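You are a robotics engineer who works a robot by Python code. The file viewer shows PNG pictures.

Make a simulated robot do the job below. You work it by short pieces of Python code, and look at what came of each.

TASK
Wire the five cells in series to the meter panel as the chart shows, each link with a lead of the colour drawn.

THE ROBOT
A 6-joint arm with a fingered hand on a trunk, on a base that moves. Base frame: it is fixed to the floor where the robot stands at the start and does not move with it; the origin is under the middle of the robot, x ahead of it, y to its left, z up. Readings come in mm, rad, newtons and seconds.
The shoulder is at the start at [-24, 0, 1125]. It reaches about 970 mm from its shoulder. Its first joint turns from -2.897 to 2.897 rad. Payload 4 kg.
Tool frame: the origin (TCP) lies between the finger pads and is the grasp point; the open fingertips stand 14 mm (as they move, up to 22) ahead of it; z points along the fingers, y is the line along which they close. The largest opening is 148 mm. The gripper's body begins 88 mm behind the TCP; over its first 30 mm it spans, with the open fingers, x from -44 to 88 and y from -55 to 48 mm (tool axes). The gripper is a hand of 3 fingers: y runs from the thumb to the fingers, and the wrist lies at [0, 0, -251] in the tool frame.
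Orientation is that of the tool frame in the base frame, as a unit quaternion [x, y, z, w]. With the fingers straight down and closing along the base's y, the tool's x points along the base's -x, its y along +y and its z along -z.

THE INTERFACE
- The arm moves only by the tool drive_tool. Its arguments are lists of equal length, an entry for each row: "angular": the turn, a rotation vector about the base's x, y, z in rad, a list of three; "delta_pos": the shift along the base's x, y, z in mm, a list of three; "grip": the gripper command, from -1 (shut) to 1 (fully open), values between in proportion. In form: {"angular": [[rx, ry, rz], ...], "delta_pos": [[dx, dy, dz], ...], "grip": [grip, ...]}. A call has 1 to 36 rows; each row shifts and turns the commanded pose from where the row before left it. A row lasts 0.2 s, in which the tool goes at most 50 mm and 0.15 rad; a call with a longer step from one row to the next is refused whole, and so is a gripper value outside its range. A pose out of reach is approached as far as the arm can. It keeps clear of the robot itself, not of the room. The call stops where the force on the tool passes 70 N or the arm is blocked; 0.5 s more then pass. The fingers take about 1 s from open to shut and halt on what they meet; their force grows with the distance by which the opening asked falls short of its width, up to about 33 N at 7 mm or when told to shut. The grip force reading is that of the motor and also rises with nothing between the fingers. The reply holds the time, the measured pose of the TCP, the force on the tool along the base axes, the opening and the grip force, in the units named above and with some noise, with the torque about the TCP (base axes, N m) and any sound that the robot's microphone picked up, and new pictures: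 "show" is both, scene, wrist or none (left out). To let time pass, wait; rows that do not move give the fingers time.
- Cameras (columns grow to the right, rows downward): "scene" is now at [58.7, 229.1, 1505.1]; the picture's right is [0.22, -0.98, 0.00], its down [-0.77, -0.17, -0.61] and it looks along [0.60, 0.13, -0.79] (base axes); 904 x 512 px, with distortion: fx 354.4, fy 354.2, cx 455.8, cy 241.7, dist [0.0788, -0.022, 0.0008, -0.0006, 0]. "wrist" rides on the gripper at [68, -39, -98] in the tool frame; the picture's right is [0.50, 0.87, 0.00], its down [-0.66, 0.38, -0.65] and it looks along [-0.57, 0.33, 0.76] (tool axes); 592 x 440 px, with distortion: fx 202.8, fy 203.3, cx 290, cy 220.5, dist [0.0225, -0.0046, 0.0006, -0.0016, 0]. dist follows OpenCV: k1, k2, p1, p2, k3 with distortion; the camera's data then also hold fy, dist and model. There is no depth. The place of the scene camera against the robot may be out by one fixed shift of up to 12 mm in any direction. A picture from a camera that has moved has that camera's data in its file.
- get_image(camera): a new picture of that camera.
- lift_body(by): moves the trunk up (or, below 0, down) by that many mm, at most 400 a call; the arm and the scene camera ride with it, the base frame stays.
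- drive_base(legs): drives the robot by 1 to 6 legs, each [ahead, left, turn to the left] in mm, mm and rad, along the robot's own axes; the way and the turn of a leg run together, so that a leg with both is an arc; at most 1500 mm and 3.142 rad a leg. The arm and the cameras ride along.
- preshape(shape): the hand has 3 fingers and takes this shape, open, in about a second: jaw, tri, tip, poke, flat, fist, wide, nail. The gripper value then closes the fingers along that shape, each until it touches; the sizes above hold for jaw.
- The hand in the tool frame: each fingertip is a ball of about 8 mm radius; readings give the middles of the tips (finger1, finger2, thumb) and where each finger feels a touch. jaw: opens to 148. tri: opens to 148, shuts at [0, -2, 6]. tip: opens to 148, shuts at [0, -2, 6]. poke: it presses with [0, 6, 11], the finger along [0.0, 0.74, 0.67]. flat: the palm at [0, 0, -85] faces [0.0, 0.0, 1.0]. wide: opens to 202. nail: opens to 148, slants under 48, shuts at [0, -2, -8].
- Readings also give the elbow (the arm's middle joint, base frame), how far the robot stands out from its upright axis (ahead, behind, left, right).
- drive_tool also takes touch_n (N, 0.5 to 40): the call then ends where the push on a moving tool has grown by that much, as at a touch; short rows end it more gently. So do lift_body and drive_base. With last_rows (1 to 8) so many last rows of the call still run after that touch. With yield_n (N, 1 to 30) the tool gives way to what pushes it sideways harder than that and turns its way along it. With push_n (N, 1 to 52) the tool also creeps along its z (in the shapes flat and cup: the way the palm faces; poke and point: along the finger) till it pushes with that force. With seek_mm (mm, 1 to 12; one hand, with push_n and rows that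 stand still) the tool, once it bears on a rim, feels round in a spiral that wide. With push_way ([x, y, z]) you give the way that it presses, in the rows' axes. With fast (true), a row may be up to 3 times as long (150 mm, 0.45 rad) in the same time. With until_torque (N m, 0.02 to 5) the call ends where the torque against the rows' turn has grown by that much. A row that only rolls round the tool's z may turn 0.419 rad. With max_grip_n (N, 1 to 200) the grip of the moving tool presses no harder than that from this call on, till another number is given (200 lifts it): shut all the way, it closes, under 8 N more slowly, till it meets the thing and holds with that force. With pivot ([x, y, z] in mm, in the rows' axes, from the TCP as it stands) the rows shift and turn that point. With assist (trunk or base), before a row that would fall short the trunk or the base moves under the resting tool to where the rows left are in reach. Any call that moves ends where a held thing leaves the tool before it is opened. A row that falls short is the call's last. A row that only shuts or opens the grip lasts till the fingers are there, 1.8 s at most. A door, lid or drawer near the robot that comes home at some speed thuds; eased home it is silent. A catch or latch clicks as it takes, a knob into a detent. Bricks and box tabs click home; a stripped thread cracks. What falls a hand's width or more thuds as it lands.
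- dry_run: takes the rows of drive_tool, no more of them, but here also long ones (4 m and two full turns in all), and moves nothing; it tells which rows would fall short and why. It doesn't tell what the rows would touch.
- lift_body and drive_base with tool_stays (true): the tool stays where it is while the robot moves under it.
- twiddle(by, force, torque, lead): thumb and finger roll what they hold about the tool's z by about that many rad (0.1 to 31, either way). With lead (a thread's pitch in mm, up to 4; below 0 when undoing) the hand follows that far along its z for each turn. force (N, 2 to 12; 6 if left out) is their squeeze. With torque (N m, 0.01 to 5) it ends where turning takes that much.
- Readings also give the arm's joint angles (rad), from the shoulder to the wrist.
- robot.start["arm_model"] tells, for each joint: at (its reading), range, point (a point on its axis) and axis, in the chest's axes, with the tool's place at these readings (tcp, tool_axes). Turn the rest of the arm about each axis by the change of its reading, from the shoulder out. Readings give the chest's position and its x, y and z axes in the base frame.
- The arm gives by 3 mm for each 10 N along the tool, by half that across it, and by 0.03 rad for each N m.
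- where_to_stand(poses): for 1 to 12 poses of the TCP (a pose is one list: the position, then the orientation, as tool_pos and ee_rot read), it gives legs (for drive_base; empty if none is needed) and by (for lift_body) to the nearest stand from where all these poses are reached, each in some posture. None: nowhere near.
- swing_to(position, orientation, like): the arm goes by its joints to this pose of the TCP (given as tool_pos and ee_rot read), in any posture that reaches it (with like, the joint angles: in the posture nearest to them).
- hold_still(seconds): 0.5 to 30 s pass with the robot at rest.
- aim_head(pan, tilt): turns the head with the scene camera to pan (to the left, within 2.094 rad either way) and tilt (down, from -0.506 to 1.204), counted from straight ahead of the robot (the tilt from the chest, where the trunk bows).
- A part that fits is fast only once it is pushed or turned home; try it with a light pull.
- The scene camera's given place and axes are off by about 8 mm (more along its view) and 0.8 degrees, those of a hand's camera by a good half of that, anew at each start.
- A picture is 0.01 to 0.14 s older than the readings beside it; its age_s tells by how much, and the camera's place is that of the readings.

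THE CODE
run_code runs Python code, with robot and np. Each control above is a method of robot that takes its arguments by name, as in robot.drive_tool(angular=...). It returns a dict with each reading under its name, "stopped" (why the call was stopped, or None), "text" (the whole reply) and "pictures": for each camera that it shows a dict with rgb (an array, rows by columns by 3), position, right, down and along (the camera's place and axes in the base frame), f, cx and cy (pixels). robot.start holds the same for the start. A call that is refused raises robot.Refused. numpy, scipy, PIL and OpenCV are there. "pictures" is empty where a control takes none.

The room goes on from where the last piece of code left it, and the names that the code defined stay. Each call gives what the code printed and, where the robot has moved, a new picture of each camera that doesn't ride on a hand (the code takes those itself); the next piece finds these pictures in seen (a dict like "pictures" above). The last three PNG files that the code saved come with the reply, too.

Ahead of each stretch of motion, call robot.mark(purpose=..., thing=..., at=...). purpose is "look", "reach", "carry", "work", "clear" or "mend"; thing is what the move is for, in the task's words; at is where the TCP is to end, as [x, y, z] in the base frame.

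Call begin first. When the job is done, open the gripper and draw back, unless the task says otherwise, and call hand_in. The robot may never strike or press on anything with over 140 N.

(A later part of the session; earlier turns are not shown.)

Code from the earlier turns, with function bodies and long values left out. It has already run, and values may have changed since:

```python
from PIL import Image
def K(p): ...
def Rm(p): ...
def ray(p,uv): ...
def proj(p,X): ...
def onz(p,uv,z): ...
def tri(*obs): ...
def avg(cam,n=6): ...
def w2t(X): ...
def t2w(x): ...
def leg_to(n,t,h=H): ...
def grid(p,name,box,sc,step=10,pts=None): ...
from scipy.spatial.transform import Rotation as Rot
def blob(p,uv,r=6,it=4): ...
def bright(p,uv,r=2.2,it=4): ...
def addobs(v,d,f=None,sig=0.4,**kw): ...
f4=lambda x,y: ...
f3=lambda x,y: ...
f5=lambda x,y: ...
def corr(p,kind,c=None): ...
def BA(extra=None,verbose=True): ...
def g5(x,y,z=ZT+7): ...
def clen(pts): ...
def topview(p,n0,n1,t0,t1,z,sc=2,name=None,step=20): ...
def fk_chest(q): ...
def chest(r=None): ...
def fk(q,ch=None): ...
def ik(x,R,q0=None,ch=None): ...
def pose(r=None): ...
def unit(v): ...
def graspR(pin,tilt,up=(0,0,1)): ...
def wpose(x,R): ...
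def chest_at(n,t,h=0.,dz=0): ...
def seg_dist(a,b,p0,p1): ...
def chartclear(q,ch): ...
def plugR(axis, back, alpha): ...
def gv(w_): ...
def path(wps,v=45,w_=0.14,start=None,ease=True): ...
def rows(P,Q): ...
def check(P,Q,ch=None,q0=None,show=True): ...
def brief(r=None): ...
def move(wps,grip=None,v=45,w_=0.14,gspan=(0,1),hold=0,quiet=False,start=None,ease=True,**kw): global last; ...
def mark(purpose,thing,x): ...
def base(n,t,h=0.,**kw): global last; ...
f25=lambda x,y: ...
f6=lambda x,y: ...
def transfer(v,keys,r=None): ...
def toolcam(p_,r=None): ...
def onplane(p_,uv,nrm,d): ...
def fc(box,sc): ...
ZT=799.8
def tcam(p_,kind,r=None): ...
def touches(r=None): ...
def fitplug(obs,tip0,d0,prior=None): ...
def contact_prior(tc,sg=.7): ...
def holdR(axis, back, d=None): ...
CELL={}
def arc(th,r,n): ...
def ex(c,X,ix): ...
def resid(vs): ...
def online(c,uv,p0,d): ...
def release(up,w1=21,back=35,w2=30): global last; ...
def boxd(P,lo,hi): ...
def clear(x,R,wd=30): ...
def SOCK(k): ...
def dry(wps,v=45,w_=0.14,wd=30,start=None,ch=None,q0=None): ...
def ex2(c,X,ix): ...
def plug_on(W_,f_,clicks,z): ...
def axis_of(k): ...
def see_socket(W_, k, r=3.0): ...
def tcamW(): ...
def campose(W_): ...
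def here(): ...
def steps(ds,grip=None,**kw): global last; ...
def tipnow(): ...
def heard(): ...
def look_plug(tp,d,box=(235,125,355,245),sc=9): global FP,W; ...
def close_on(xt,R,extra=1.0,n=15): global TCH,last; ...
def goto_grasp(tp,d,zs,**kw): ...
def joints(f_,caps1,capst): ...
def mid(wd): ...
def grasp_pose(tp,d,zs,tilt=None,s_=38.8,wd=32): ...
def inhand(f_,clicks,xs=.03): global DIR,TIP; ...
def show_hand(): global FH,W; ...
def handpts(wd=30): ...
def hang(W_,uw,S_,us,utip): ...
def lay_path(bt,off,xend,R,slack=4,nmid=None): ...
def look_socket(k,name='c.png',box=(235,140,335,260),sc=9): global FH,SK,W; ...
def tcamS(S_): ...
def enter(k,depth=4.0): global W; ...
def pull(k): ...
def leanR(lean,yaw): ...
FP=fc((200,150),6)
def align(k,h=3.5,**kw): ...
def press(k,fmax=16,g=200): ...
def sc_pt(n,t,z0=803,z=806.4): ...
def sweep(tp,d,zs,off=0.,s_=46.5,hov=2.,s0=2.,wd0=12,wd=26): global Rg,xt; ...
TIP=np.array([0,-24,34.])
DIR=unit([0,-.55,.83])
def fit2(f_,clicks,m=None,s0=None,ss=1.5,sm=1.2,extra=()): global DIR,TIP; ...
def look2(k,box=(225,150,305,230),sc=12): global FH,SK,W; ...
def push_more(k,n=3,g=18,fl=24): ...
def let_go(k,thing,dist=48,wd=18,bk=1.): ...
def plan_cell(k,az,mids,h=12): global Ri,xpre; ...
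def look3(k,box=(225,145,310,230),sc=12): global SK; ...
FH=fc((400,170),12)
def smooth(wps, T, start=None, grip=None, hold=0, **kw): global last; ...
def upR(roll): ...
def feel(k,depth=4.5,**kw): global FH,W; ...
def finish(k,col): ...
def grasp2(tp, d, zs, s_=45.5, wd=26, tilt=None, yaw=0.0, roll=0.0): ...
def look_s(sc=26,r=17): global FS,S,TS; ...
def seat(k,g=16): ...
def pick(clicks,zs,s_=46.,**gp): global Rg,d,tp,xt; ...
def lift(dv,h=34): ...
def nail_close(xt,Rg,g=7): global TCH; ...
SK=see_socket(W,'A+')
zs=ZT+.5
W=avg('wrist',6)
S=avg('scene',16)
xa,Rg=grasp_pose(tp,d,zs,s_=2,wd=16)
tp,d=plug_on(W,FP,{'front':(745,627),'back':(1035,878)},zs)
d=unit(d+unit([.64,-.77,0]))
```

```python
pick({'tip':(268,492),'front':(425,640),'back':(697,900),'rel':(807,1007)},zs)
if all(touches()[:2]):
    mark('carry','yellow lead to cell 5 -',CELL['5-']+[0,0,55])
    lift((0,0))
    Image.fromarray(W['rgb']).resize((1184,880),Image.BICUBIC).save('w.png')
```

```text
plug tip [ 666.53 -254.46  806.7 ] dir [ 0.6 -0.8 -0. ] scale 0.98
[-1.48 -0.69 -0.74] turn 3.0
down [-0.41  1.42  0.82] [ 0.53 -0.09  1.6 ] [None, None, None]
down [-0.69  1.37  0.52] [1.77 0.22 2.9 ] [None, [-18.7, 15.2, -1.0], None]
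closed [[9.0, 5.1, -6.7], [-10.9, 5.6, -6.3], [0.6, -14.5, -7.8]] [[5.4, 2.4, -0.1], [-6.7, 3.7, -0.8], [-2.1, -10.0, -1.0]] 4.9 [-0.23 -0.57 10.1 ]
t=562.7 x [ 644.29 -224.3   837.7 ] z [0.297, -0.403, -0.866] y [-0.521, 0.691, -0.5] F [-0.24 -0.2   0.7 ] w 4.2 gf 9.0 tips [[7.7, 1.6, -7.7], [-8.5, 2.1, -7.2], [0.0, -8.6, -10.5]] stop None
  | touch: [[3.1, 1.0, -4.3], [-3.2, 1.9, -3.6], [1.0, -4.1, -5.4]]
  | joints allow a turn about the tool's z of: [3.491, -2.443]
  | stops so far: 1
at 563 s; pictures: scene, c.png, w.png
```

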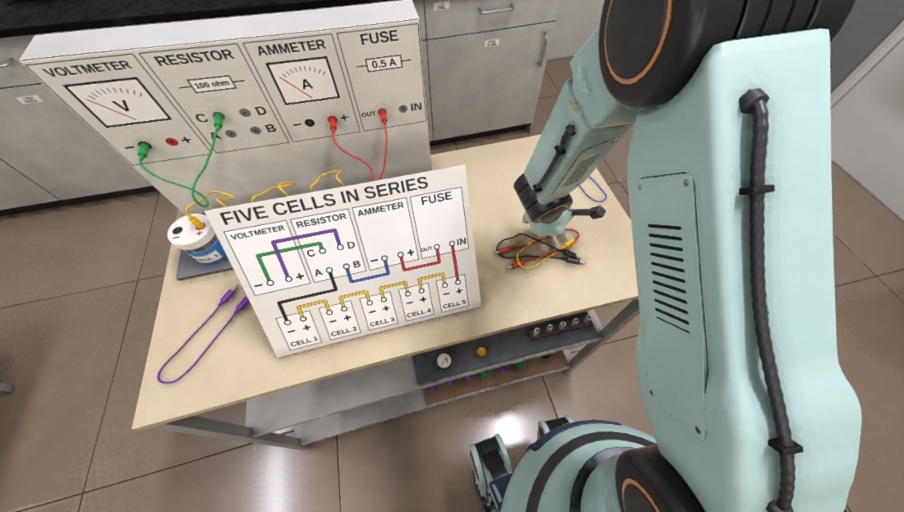

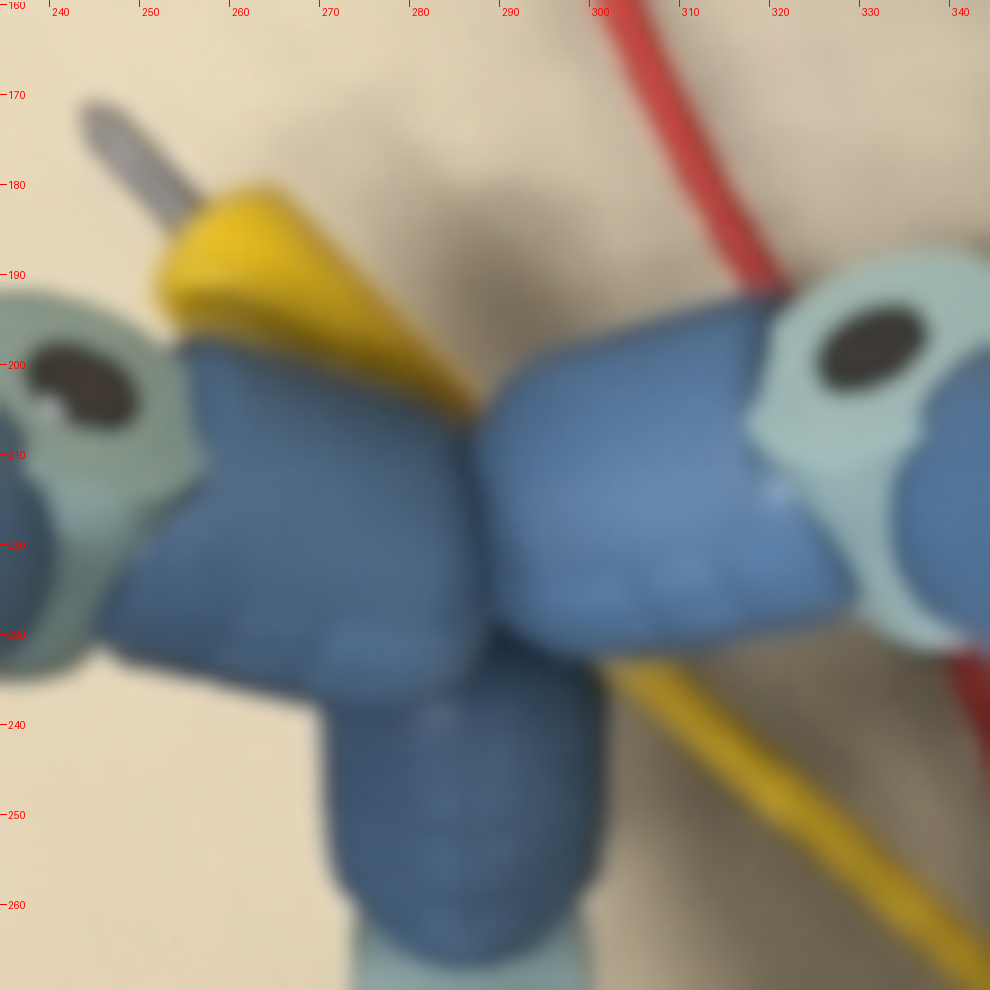

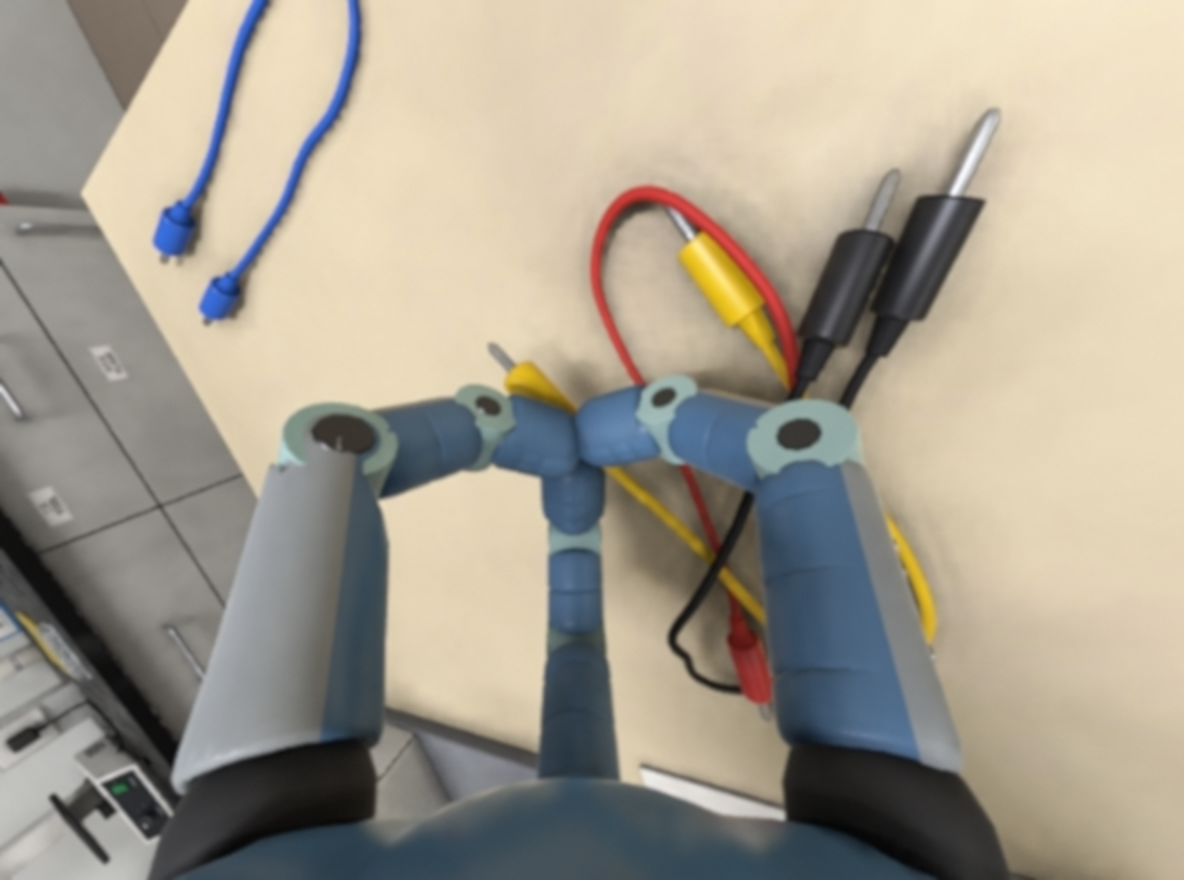

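```python
fit2(FH,{'tip':(97,118),'front':(222,252)},s0=47.5,ss=.8); print(touches())
```

```text
tip [ -2.5  -32.64  28.96] dir [-0.051, -0.719, 0.693] alpha 46.1 res [ 0.   0.  -0.  -0.1  0.  -0.1  0.   0.  -0.1] sd [0.74 0.33 1.12]
s 47.4
[[3.1, 1.0, -4.3], [-3.2, 1.9, -3.6], [1.0, -4.1, -5.4]]
at 563 s; pictures: none, as the robot has not moved
```

```python
x,R=pose()
move([((640,-212,900),R),((632,-200,985),R)],v=14,hold=1)
W=avg('wrist',3); Image.fromarray(W['rgb']).resize((1184,880),Image.BICUBIC).save('w.png')
S=avg('scene',6); Image.fromarray(S['rgb']).crop((460,130,660,300)).resize((1200,1020),Image.BICUBIC).save('s.png')
```

```text
t=565.7 x [ 631.52 -198.1   985.9 ] z [0.297, -0.403, -0.866] y [-0.521, 0.691, -0.5] F [ 0.32 -1.01  0.  ] w 3.2 gf 9.3 tips [[8.5, 1.8, -7.2], [-8.1, 2.3, -8.1], [0.0, -8.6, -10.5]] stop None
  | touch: [[3.7, 1.8, -2.6], [-3.1, 1.8, -3.4], -]
  | joints allow a turn about the tool's z of: [4.363, -1.571]
  | stops so far: 1
at 566 s; pictures: scene, w.png, s.png
```

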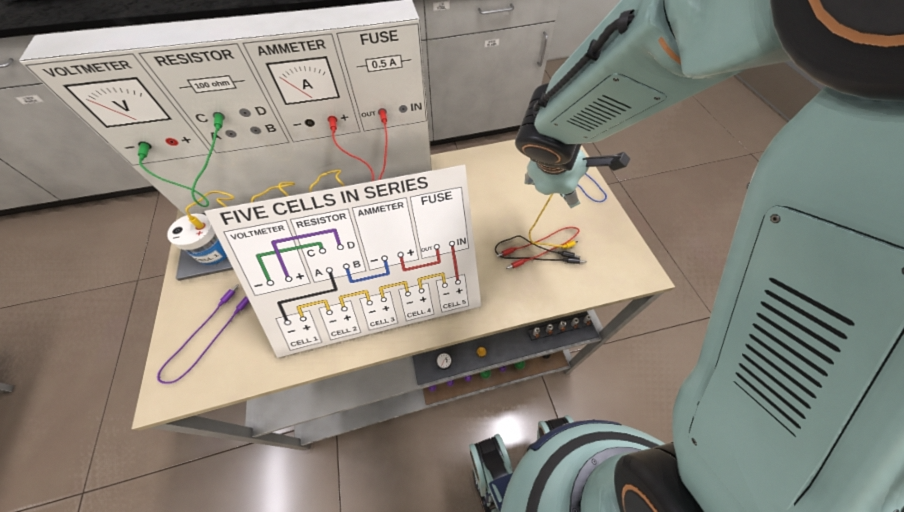

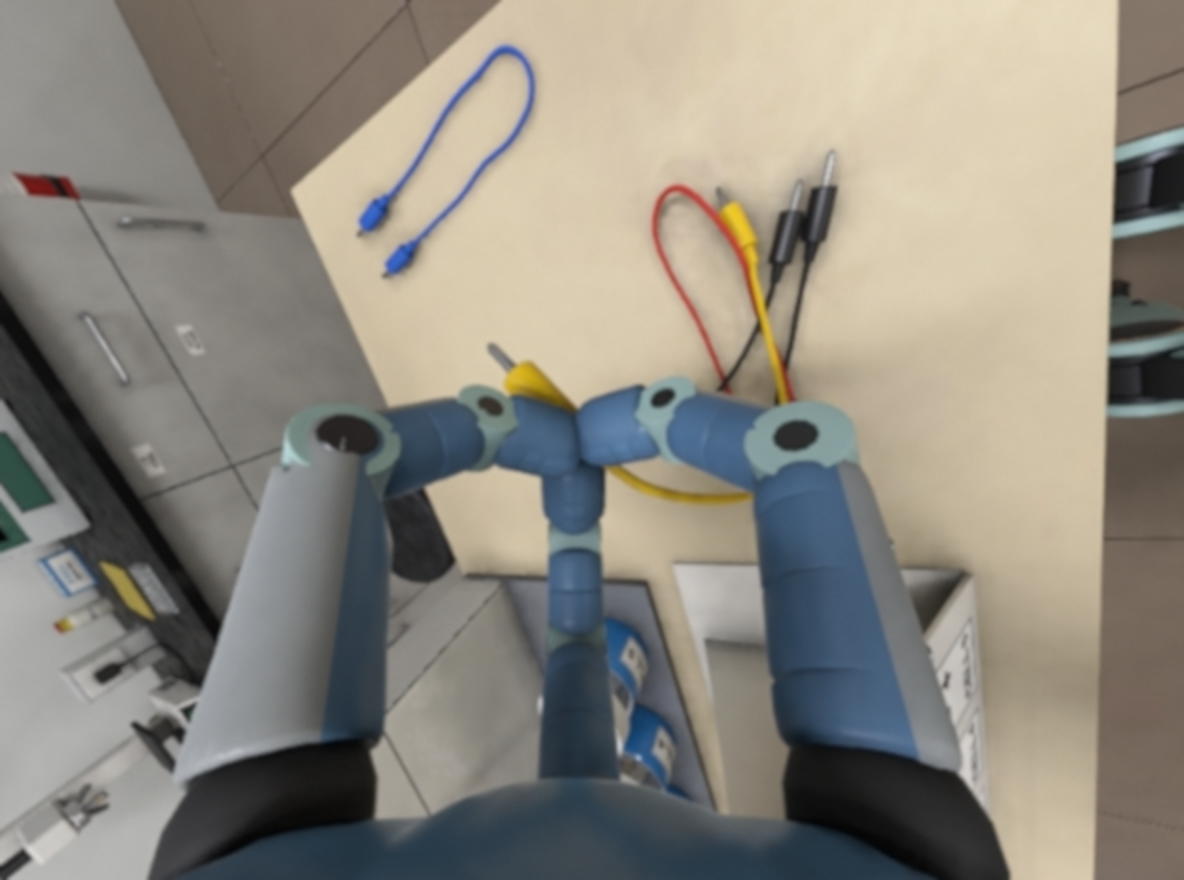

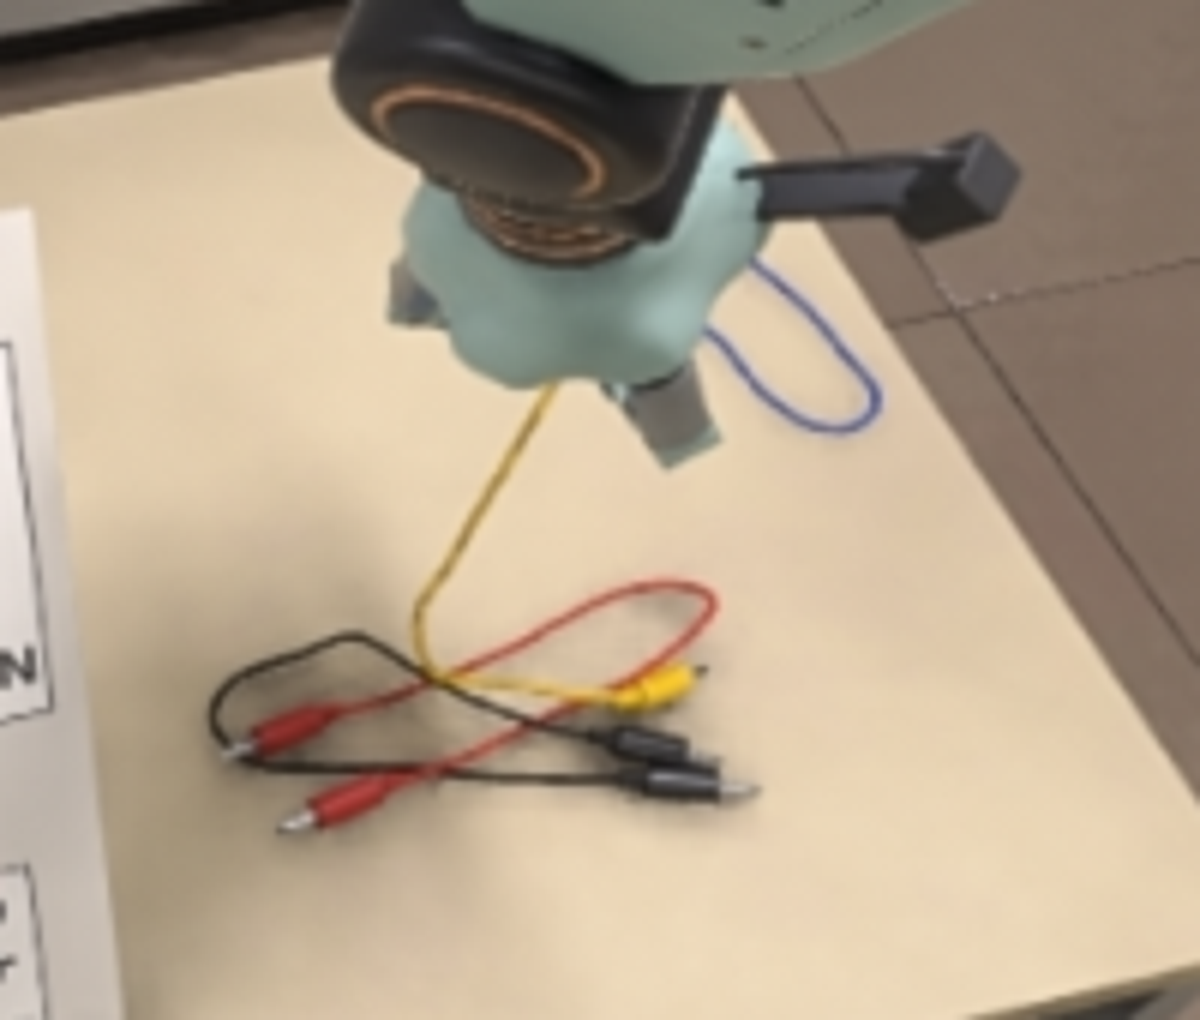

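```python
fit2(fc((0,0),2),{'tip':(492,347),'front':(520,376)},s0=47.5,ss=.8)
x,R=pose(); az=119; Ri=holdR((0,0,-1),(np.cos(np.radians(az)),np.sin(np.radians(az)),0))
def rollpath(R0,R1,fs,sign):
    # turn from R0 to R1, the roll about the tool's z going the given way
    ax=np.cross(R0[:,2],R1[:,2]); an=np.arccos(np.clip(R0[:,2]@R1[:,2],-1,1)); rv=unit(ax)*an
    Rr=(Rot.from_rotvec(rv).as_matrix()@R0).T@R1; ro=np.arctan2(Rr[1,0],Rr[0,0])
    if sign and ro*sign<0: ro+=sign*2*np.pi
    print('roll %.0f tilt %.0f'%(np.degrees(ro),np.degrees(an)))
    return [Rot.from_rotvec(rv*f).as_matrix()@R0@Rot.from_rotvec([0,0,ro*f]).as_matrix() for f in fs]
Rh=rollpath(R,Ri,[.25,.62],+1)
wp=[((640,-205,1085),Rh[0]),((720,-160,1095),Rh[1]),((807,-92,1072),Ri)]
o=dry(wp,v=30,wd=6)
xpre=CELL['5-']+[0,1.5,8]-Ri@TIP; print(xpre,CELL['5-'])
dry(wp+[((790,0,1010),Ri),(xpre,Ri),(xpre-[0,0,25],Ri)],v=30,wd=6)
```

```text
tip [ -3.15 -32.37  29.74] dir [-0.067, -0.72, 0.69] alpha 46.4 res [ 0.   0.1 -0.  -0.2 -0.  -0.1  0.   0.  -0.1] sd [0.74 0.34 1.11]
s 47.4
roll 192 tilt 17
rows 26 ikerr 0.0 maxdq 0.16 chart fore/hand 193 128 q min [-0.28, 0.07, 1.44, -1.01, 0.48, -1.35] max [0.02, 0.56, 2.17, -0.82, 1.06, 1.96] end [-0.28, 0.56, 1.44, -0.99, 1.06, 1.96]
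{'panel': (40, 15, 26), 'chart': (35, 15, 17), 'table': (183, 5, 0), 'lids': (166, 12, 26), 'plugs': (95, 15, 26)}
every row is in reach
[774.45  91.35 952.06] [773.9  90.6 900. ]
rows 34 ikerr 0.0 maxdq 0.16 chart fore/hand 46 39 q min [-0.58, 0.07, 1.26, -1.01, 0.48, -1.35] max [0.02, 0.9, 2.17, -0.82, 1.21, 2.27] end [-0.57, 0.9, 1.26, -0.98, 1.18, 2.27]
{'panel': (40, 15, 25), 'chart': (2, 20, 34), 'table': (107, 11, 34), 'lids': (9, 12, 34), 'plugs': (22, 15, 34)}
every row is in reach
at 566 s; pictures: scene
```

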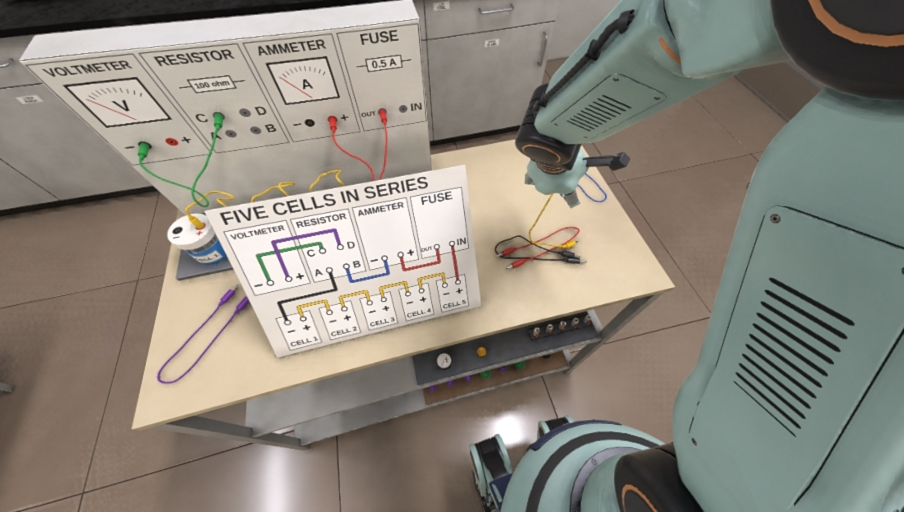

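```python
print(np.round(handpts(6)))
for az in (90,95,100,105,110,115):
    R_=holdR((0,0,-1),(np.cos(np.radians(az)),np.sin(np.radians(az)),0)); xs=CELL['5-']+[0,0,-17]-R_@TIP
    print(az,clear(xs,R_,6),np.round(xs+R_@handpts(6)[15,:3]))
```

```text
[[  10.    5.   -9.    8.]
 [  27.   15.  -16.   10.]
 [  45.   26.  -44.   11.]
 [  33.   19.  -85.   12.]
 [  36.   21. -100.   16.]
 [ -10.    5.   -9.    8.]
 [ -27.   15.  -16.   10.]
 [ -45.   26.  -44.   11.]
 [ -33.   19.  -85.   12.]
 [ -36.   21. -100.   16.]
 [  -0.  -11.   -9.    8.]
 [  -0.  -31.  -16.   10.]
 [  -0.  -52.  -44.   11.]
 [  -0.  -38.  -85.   12.]
 [  -0.  -42. -100.   16.]
 [  76.  -44. -108.   23.]
 [  55.  -32. -135.   10.]
 [   0.    0. -110.   42.]
 [   0.    0. -150.   38.]
 [   0.    0. -190.   38.]
 [   0.    0. -251.   46.]]
90 {'panel': (13, 15), 'chart': (76, 20), 'table': (107, 11), 'lids': (9, 12), 'plugs': (10, 15)} [854. 193. 975.]
95 {'panel': (22, 15), 'chart': (61, 20), 'table': (107, 11), 'lids': (9, 12), 'plugs': (12, 15)} [845. 199. 975.]
100 {'panel': (32, 15), 'chart': (46, 20), 'table': (107, 11), 'lids': (9, 12), 'plugs': (16, 14)} [835. 205. 975.]
105 {'panel': (42, 15), 'chart': (33, 20), 'table': (107, 11), 'lids': (9, 12), 'plugs': (20, 14)} [825. 210. 975.]
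110 {'panel': (53, 15), 'chart': (20, 20), 'table': (107, 11), 'lids': (9, 12), 'plugs': (25, 14)} [814. 214. 975.]
115 {'panel': (64, 15), 'chart': (9, 20), 'table': (107, 11), 'lids': (9, 12), 'plugs': (25, 15)} [803. 217. 975.]
at 566 s; pictures: none, as the robot has not moved
```

```python
az=113; Ri=holdR((0,0,-1),(np.cos(np.radians(az)),np.sin(np.radians(az)),0)); x,R=pose()
Rh=rollpath(R,Ri,[.2,.6],+1)
wp=[((640,-205,1080),Rh[0]),((720,-165,1092),Rh[1]),((795,-95,1070),Ri)]
xpre=CELL['5-']+[0,1.5,8]-Ri@TIP; mark('carry','yellow lead to cell 5 -',xpre)
smooth(wp,7.0,hold=2)
W=avg('wrist',3); Image.fromarray(W['rgb']).resize((1184,880),Image.BICUBIC).save('w.png')
S=avg('scene',4); Image.fromarray(S['rgb']).crop((420,100,660,300)).resize((1200,1000),Image.BICUBIC).save('s.png')
```

```text
roll 197 tilt 18
Traceback (most recent call last):
  File "code225", line 5, in <module>
    smooth(wp,7.0,hold=2)
    ~~~~~~^^^^^^^^^^^^^^^
  File "code169", line 8, in smooth
    dp,an=rows(P2,Q2); assert max(np.linalg.norm(dp,axis=1))<50 and max(np.linalg.norm(an,axis=1))<.15,(max(np.linalg.norm(dp,axis=1)),max(np.linalg.norm(an,axis=1)))
                              ^^^^^^^^^^^^^^^^^^^^^^^^^^^^^^^^^^^^^^^^^^^^^^^^^^^^^^^^^^^^^^^^^^^^^^^^
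AssertionError: (np.float64(14.60756737522865), np.float64(0.1818787719313013))
at 566 s; pictures: none, as the robot has not moved
```

```python
Rh=rollpath(R,Ri,[.22,.58,.88],+1)
wp=[((640,-205,1080),Rh[0]),((720,-160,1090),Rh[1]),((785,-104,1076),Rh[2]),((795,-95,1070),Ri)]
move(wp,v=30,w_=.125,hold=2)
W=avg('wrist',3); Image.fromarray(W['rgb']).resize((1184,880),Image.BICUBIC).save('w.png')
S=avg('scene',4); Image.fromarray(S['rgb']).crop((420,100,660,300)).resize((1200,1000),Image.BICUBIC).save('s.png')
```

```text
roll 197 tilt 18
t=572.0 x [ 794.77  -94.94 1069.7 ] z [0.282, -0.669, -0.688] y [0.178, -0.668, 0.723] F [-0.64 -0.67  0.  ] w 3.2 gf 9.2 tips [[8.5, 1.8, -7.2], [-8.1, 2.3, -8.1], [-0.6, -9.5, -10.2]] stop None
  | mean force: [-0.37, 0.02, -0.49]
  | touch: [[3.5, 1.1, -2.3], [-2.8, 2.1, -3.1], -]
  | joints allow a turn about the tool's z of: [0.873, -4.887]
  | stops so far: 1
at 573 s; pictures: scene, w.png, s.png
```

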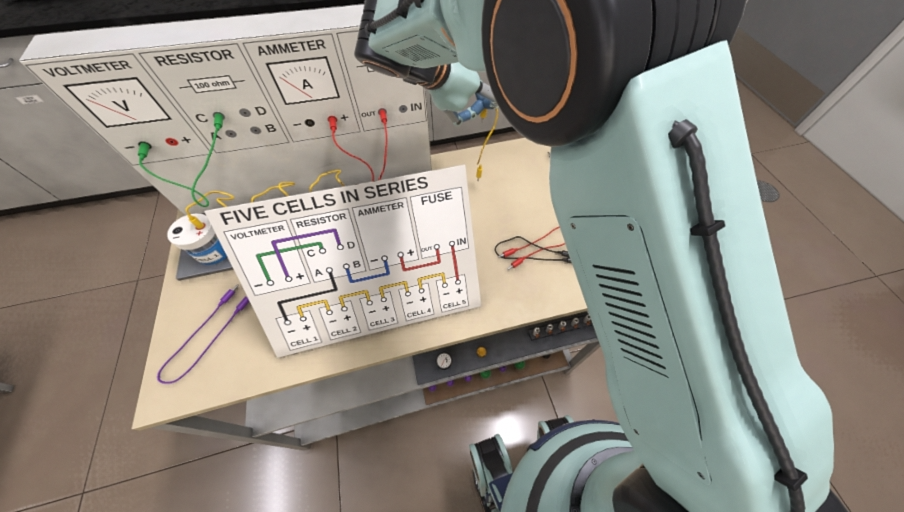

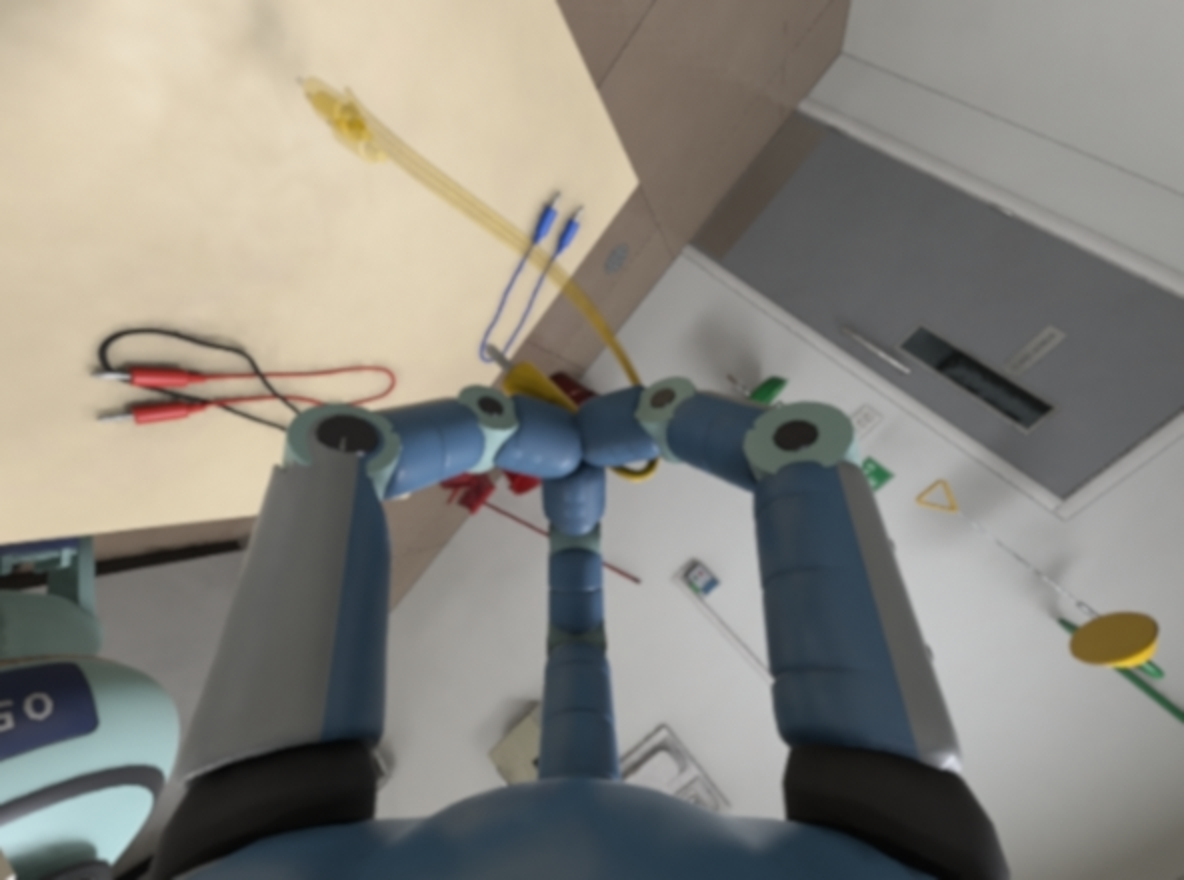

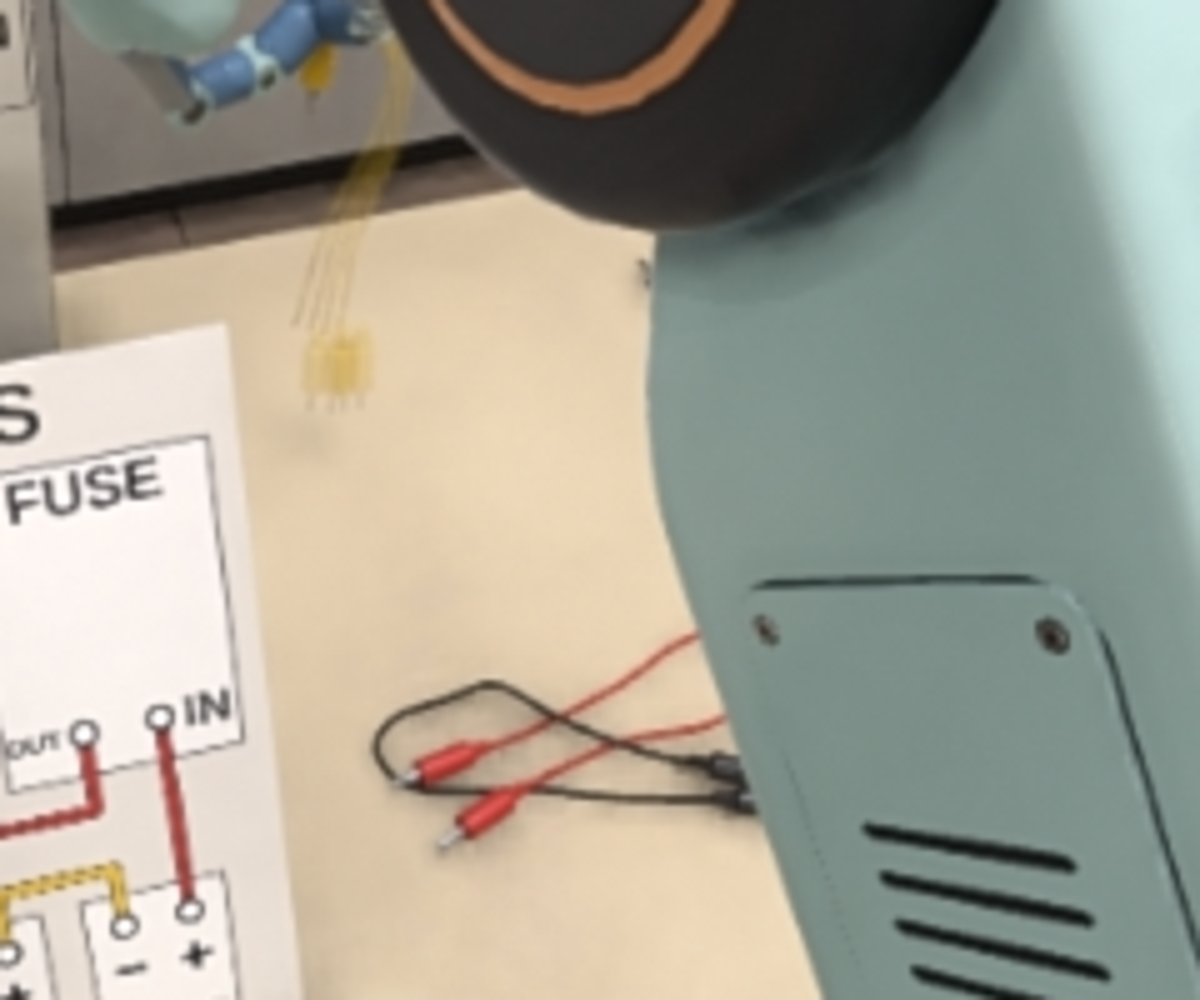

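```python
xpre=CELL['5-']+[0,1,8]-Ri@TIP
wp=lay_path(np.array([815,-122,800.]),np.array([18,-26,-249.]),xpre,Ri)
dry(wp,v=18,wd=6); P,Q=path(wp,18); print(np.round(P+Q.apply(TIP)))
```

```text
r0 250 r1 262 th 6 54
rows 15 ikerr 0.0 maxdq 0.03 chart fore/hand 77 62 q min [-0.57, 0.58, 1.16, -0.97, 1.12, 2.03] max [-0.29, 0.91, 1.42, -0.91, 1.3, 2.25] end [-0.57, 0.91, 1.16, -0.91, 1.3, 2.25]
{'panel': (37, 15, 1), 'chart': (28, 19, 15), 'table': (132, 11, 15), 'lids': (34, 11, 15), 'plugs': (17, 15, 13)}
every row is in reach
[[ 794.  -94. 1026.]
 [ 796.  -95. 1019.]
 [ 796.  -93. 1002.]
 [ 794.  -77.  997.]
 [ 793.  -60.  995.]
 [ 791.  -44.  991.]
 [ 789.  -27.  986.]
 [ 787.  -11.  979.]
 [ 785.    4.  972.]
 [ 783.   19.  964.]
 [ 782.   34.  956.]
 [ 780.   48.  946.]
 [ 778.   62.  936.]
 [ 776.   75.  925.]
 [ 775.   87.  913.]
 [ 774.   92.  908.]]
at 576 s; pictures: scene
```

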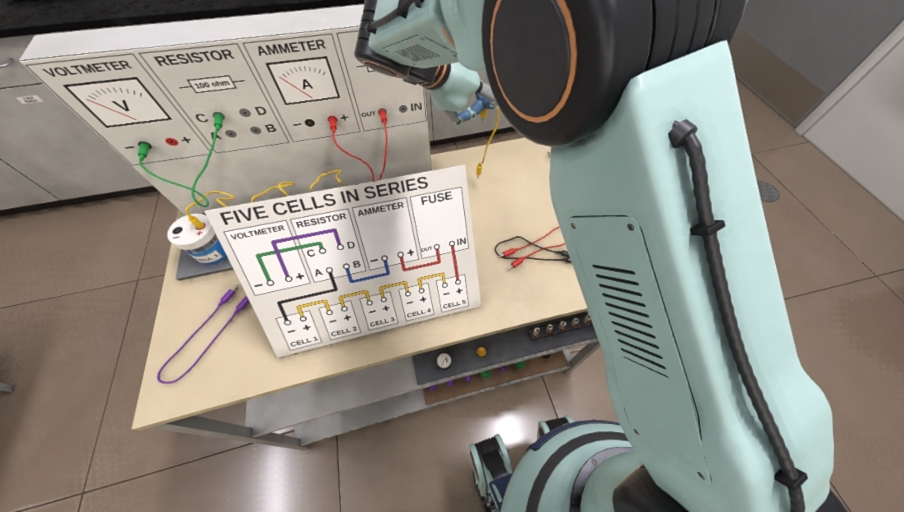

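```python
move(wp,v=18,hold=2)
look3('5-',(215,140,310,235),11)
S=avg('scene',4); Image.fromarray(S['rgb']).crop((380,100,560,250)).resize((1080,900),Image.BICUBIC).save('s.png')
```

```text
t=583.0 x [775.43  90.49 953.3 ] z [0.28, -0.67, -0.687] y [0.179, -0.667, 0.723] F [-0.12 -0.39 -0.7 ] w 2.7 gf 9.4 tips [[8.5, 1.8, -7.2], [-8.1, 2.3, -8.1], [-0.6, -9.5, -10.2]] stop None
  | mean force: [0.04, -0.09, -0.44]
  | touch: [[2.3, 0.5, -3.1], [-3.7, 1.9, -3.1], -]
  | joints allow a turn about the tool's z of: [0.698, -5.236]
  | stops so far: 1
socket [772.6  91.5 900. ] off [-1.3  0.9  0. ] [[2.3, 0.5, -3.1], [-3.7, 1.9, -3.1], None]
pred [[341.0, 369.0], [495.0, 527.0], [786.0, 826.0], [906.0, 949.0]] sock [[268.0, 339.0]] tip-SK [2.53 1.57 7.09]
at 583 s; pictures: scene, c.png, s.png
```

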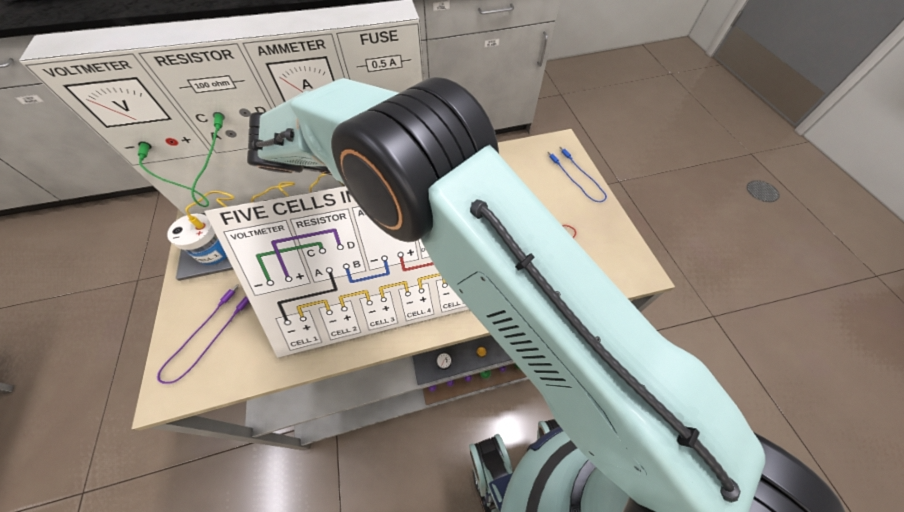

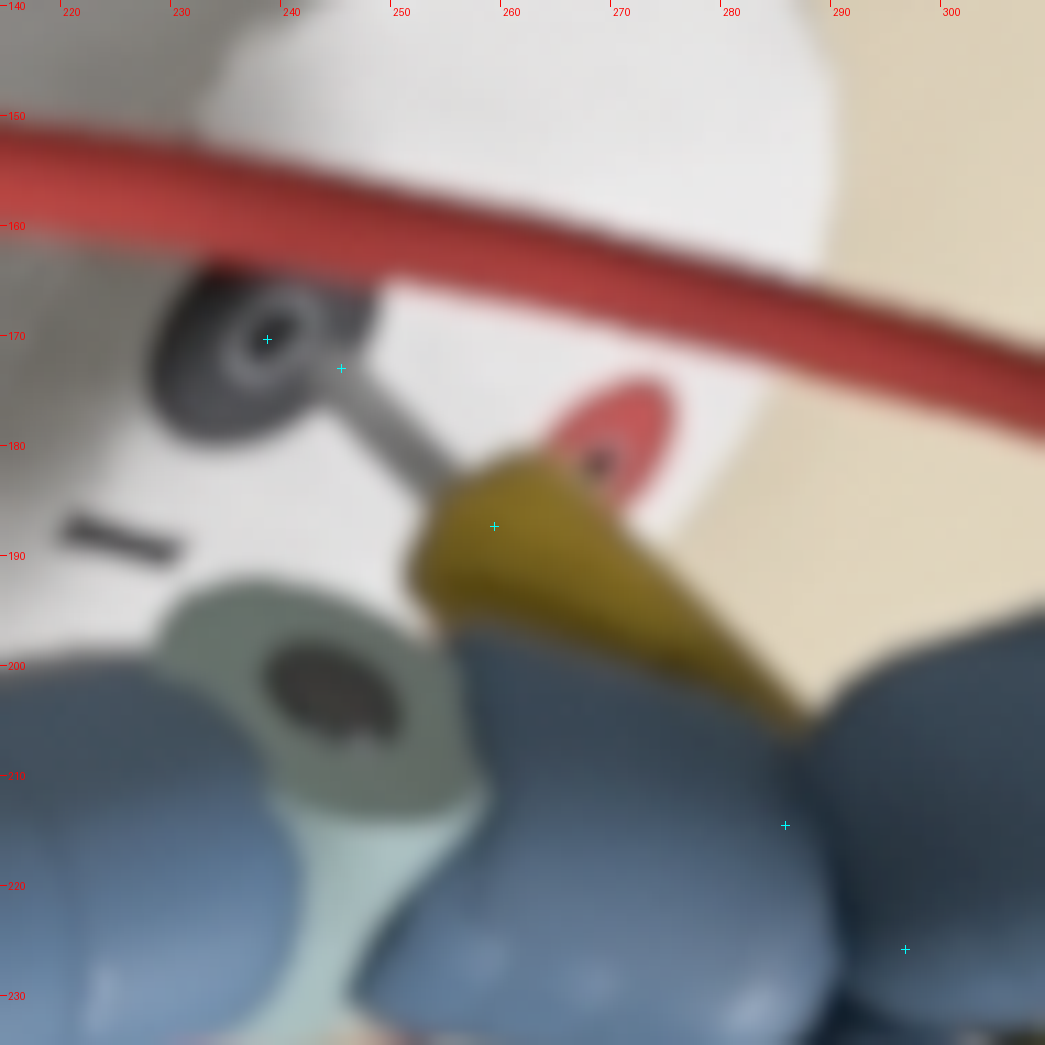

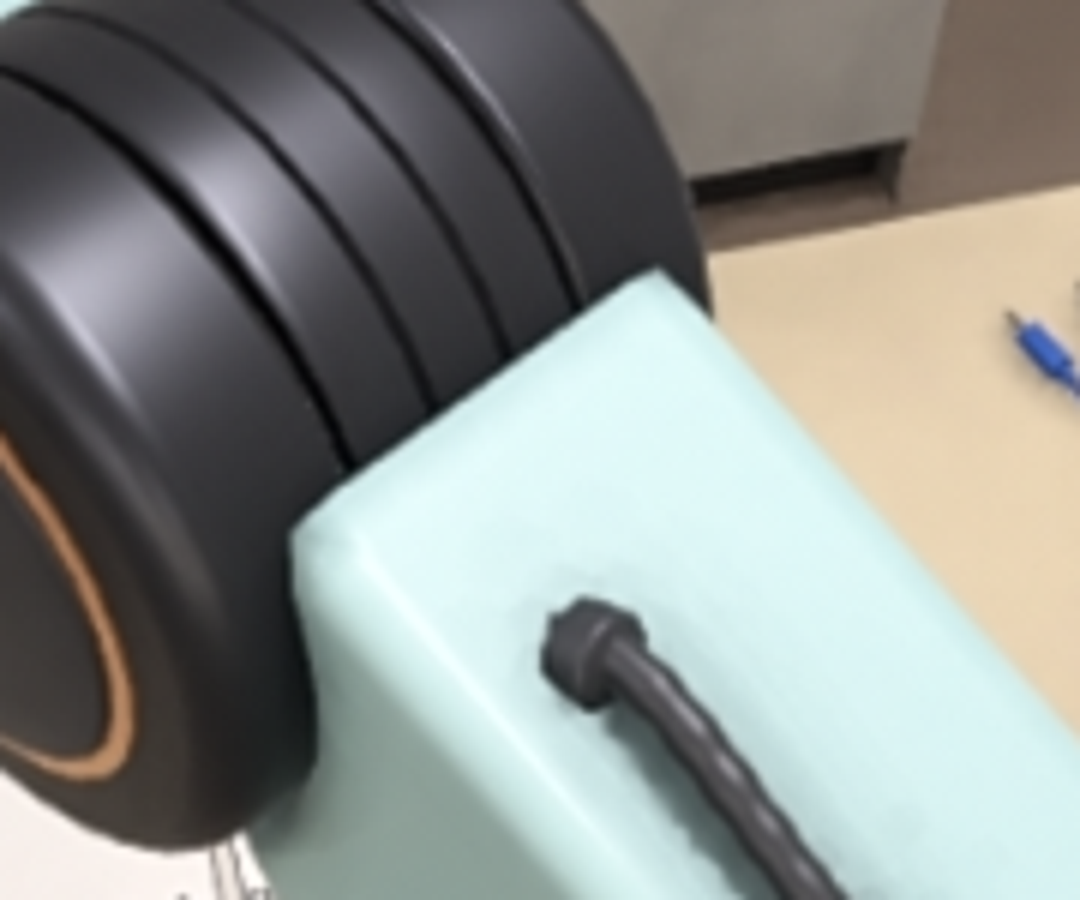

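```python
W=avg('wrist',3); Image.fromarray(W['rgb']).resize((1480,1100),Image.BICUBIC).save('w.png')
fit2(FH,{'tip':(328,367),'front':(482,530)},s0=47.5,ss=.8); x,R=here(); print(R@DIR,tipnow()-SK)
```

```text
tip [ -3.31 -33.1   29.47] dir [-0.059, -0.724, 0.687] alpha 46.6 res [ 0.   0.1 -0.  -0.3  0.  -0.2  0.  -0.  -0.1] sd [0.74 0.33 1.12]
s 47.4
[ 0.01  0.   -1.  ] [2.16 2.19 6.74]
at 583 s; pictures: w.png
```

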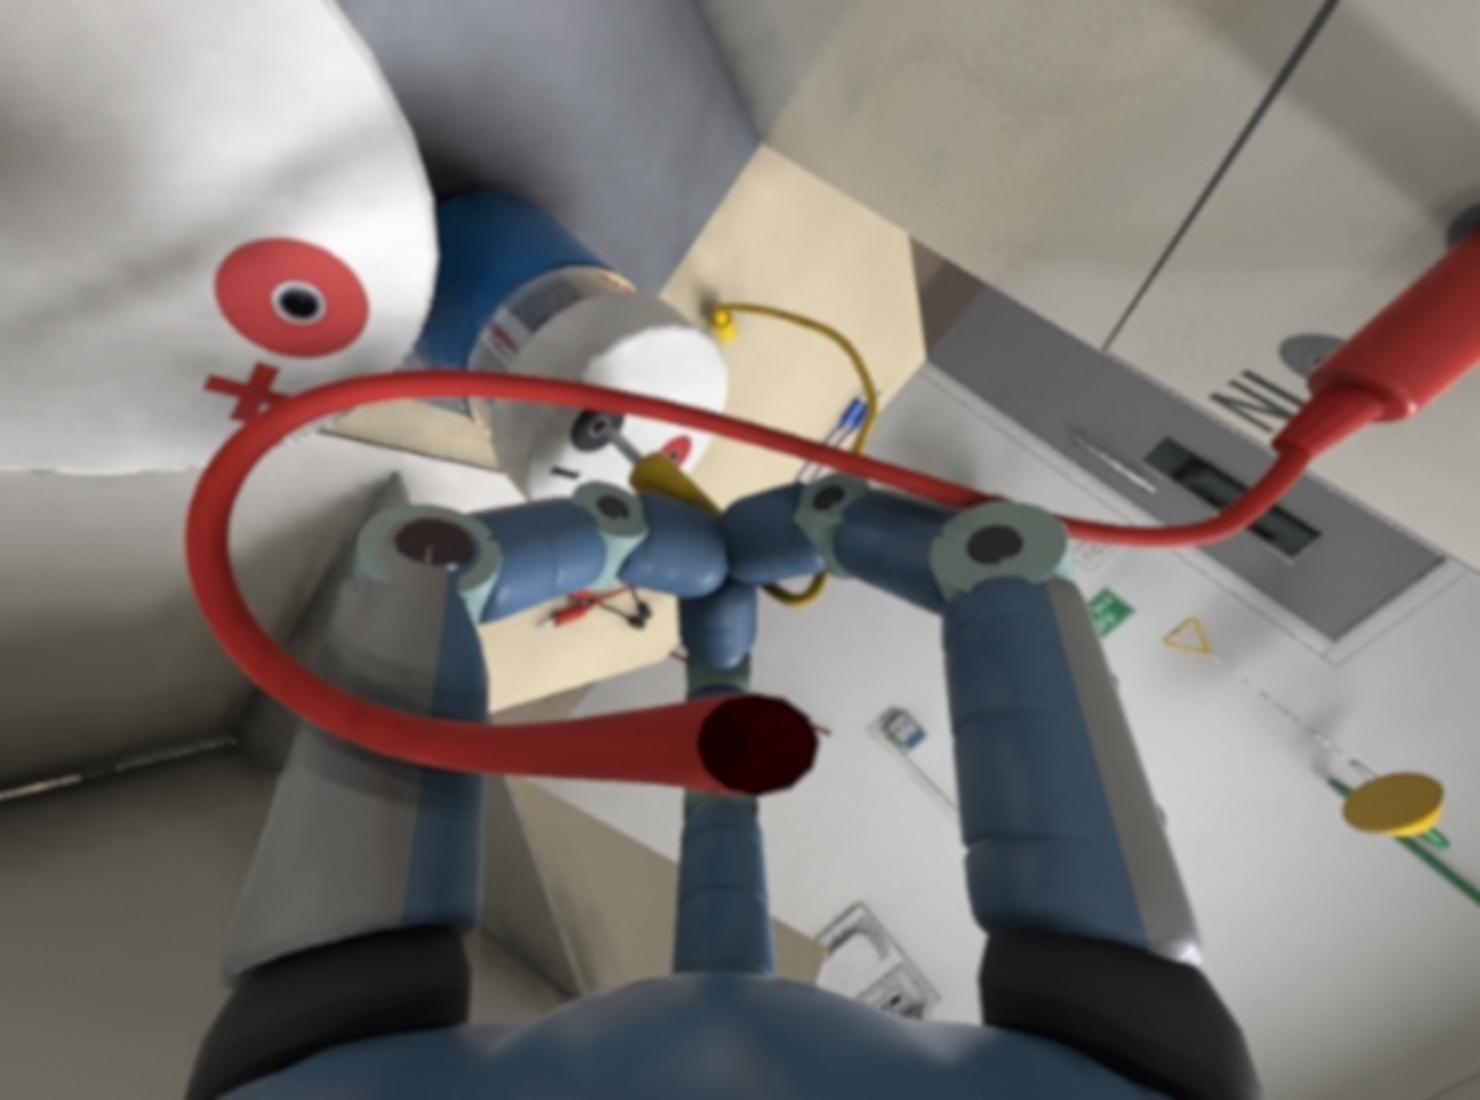

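```python
mark('work','yellow plug into cell 5 -',SK-[0,0,15.5]-R@TIP)
feel('5-')
```

```text
lat [-2.16 -2.19  0.  ] h 6.7
tip-socket [-0.65 -1.15 -2.95] F [0.36 0.02 1.9 ] None [[3.1, 1.5, -3.2], [-3.1, 1.6, -2.9], None]
at 585 s; pictures: scene, c.png
```

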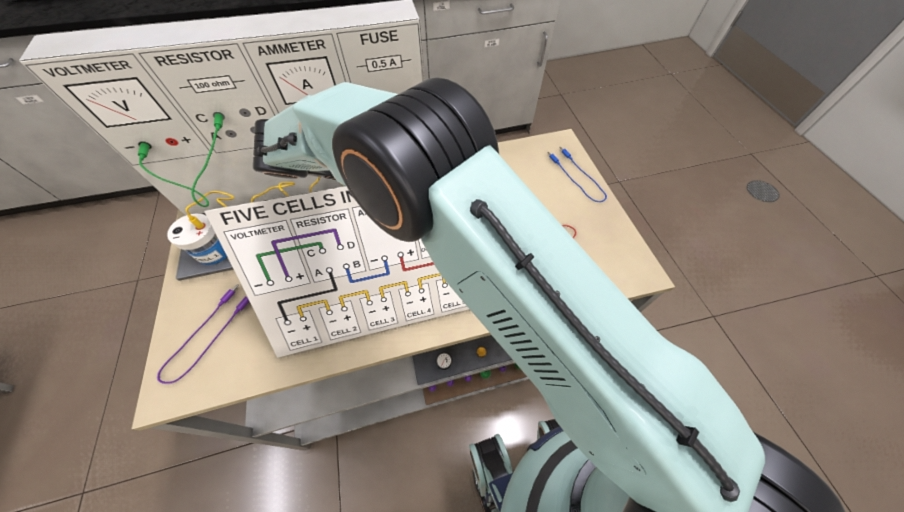

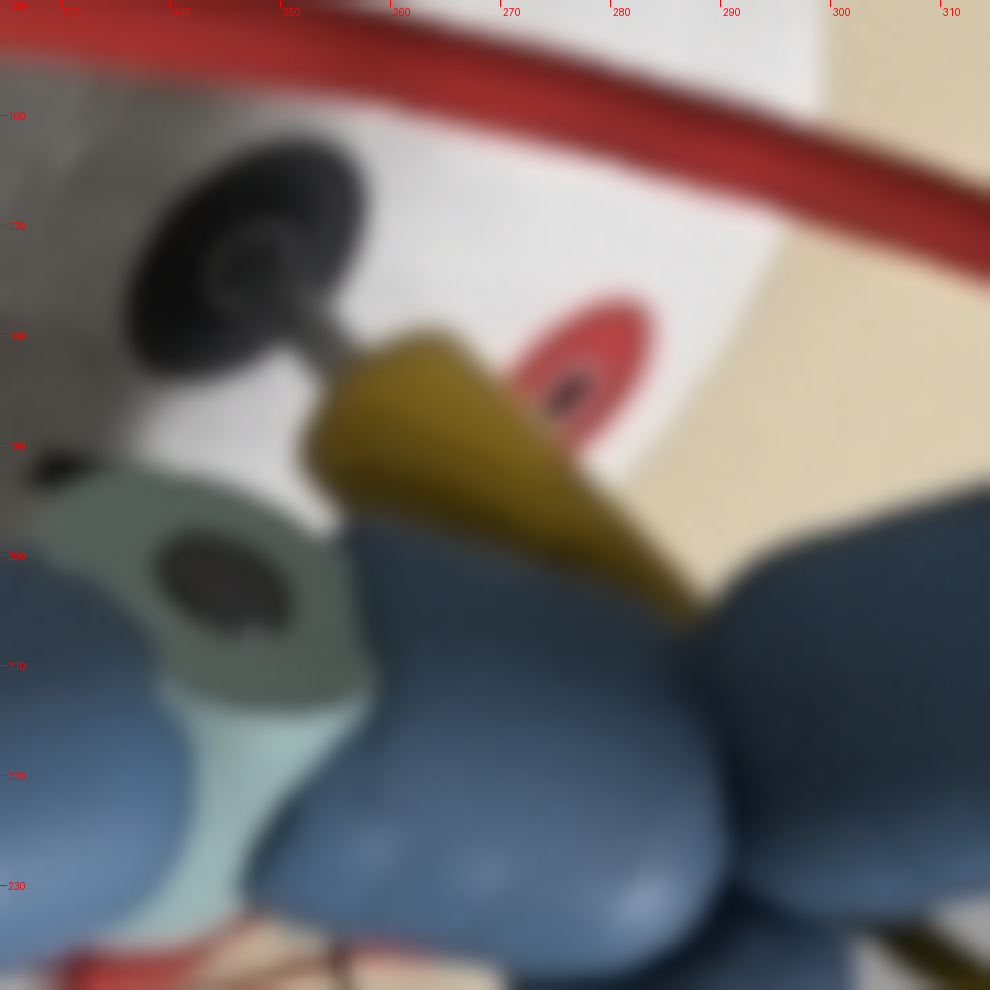

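```python
finish('5-','yellow')
W=avg('wrist',3); Image.fromarray(W['rgb']).resize((1480,1100),Image.BICUBIC).save('c.png')
```

```text
depth 15.9 F [-0.15  0.91  8.9 ] None ['heard: snap'] [[3.5, 1.6, -2.4], [-3.8, 2.6, -2.4], None]
snap True
pull 3.3 N, moved 1.4 []
True
at 589 s; pictures: scene, w.png, c.png
```

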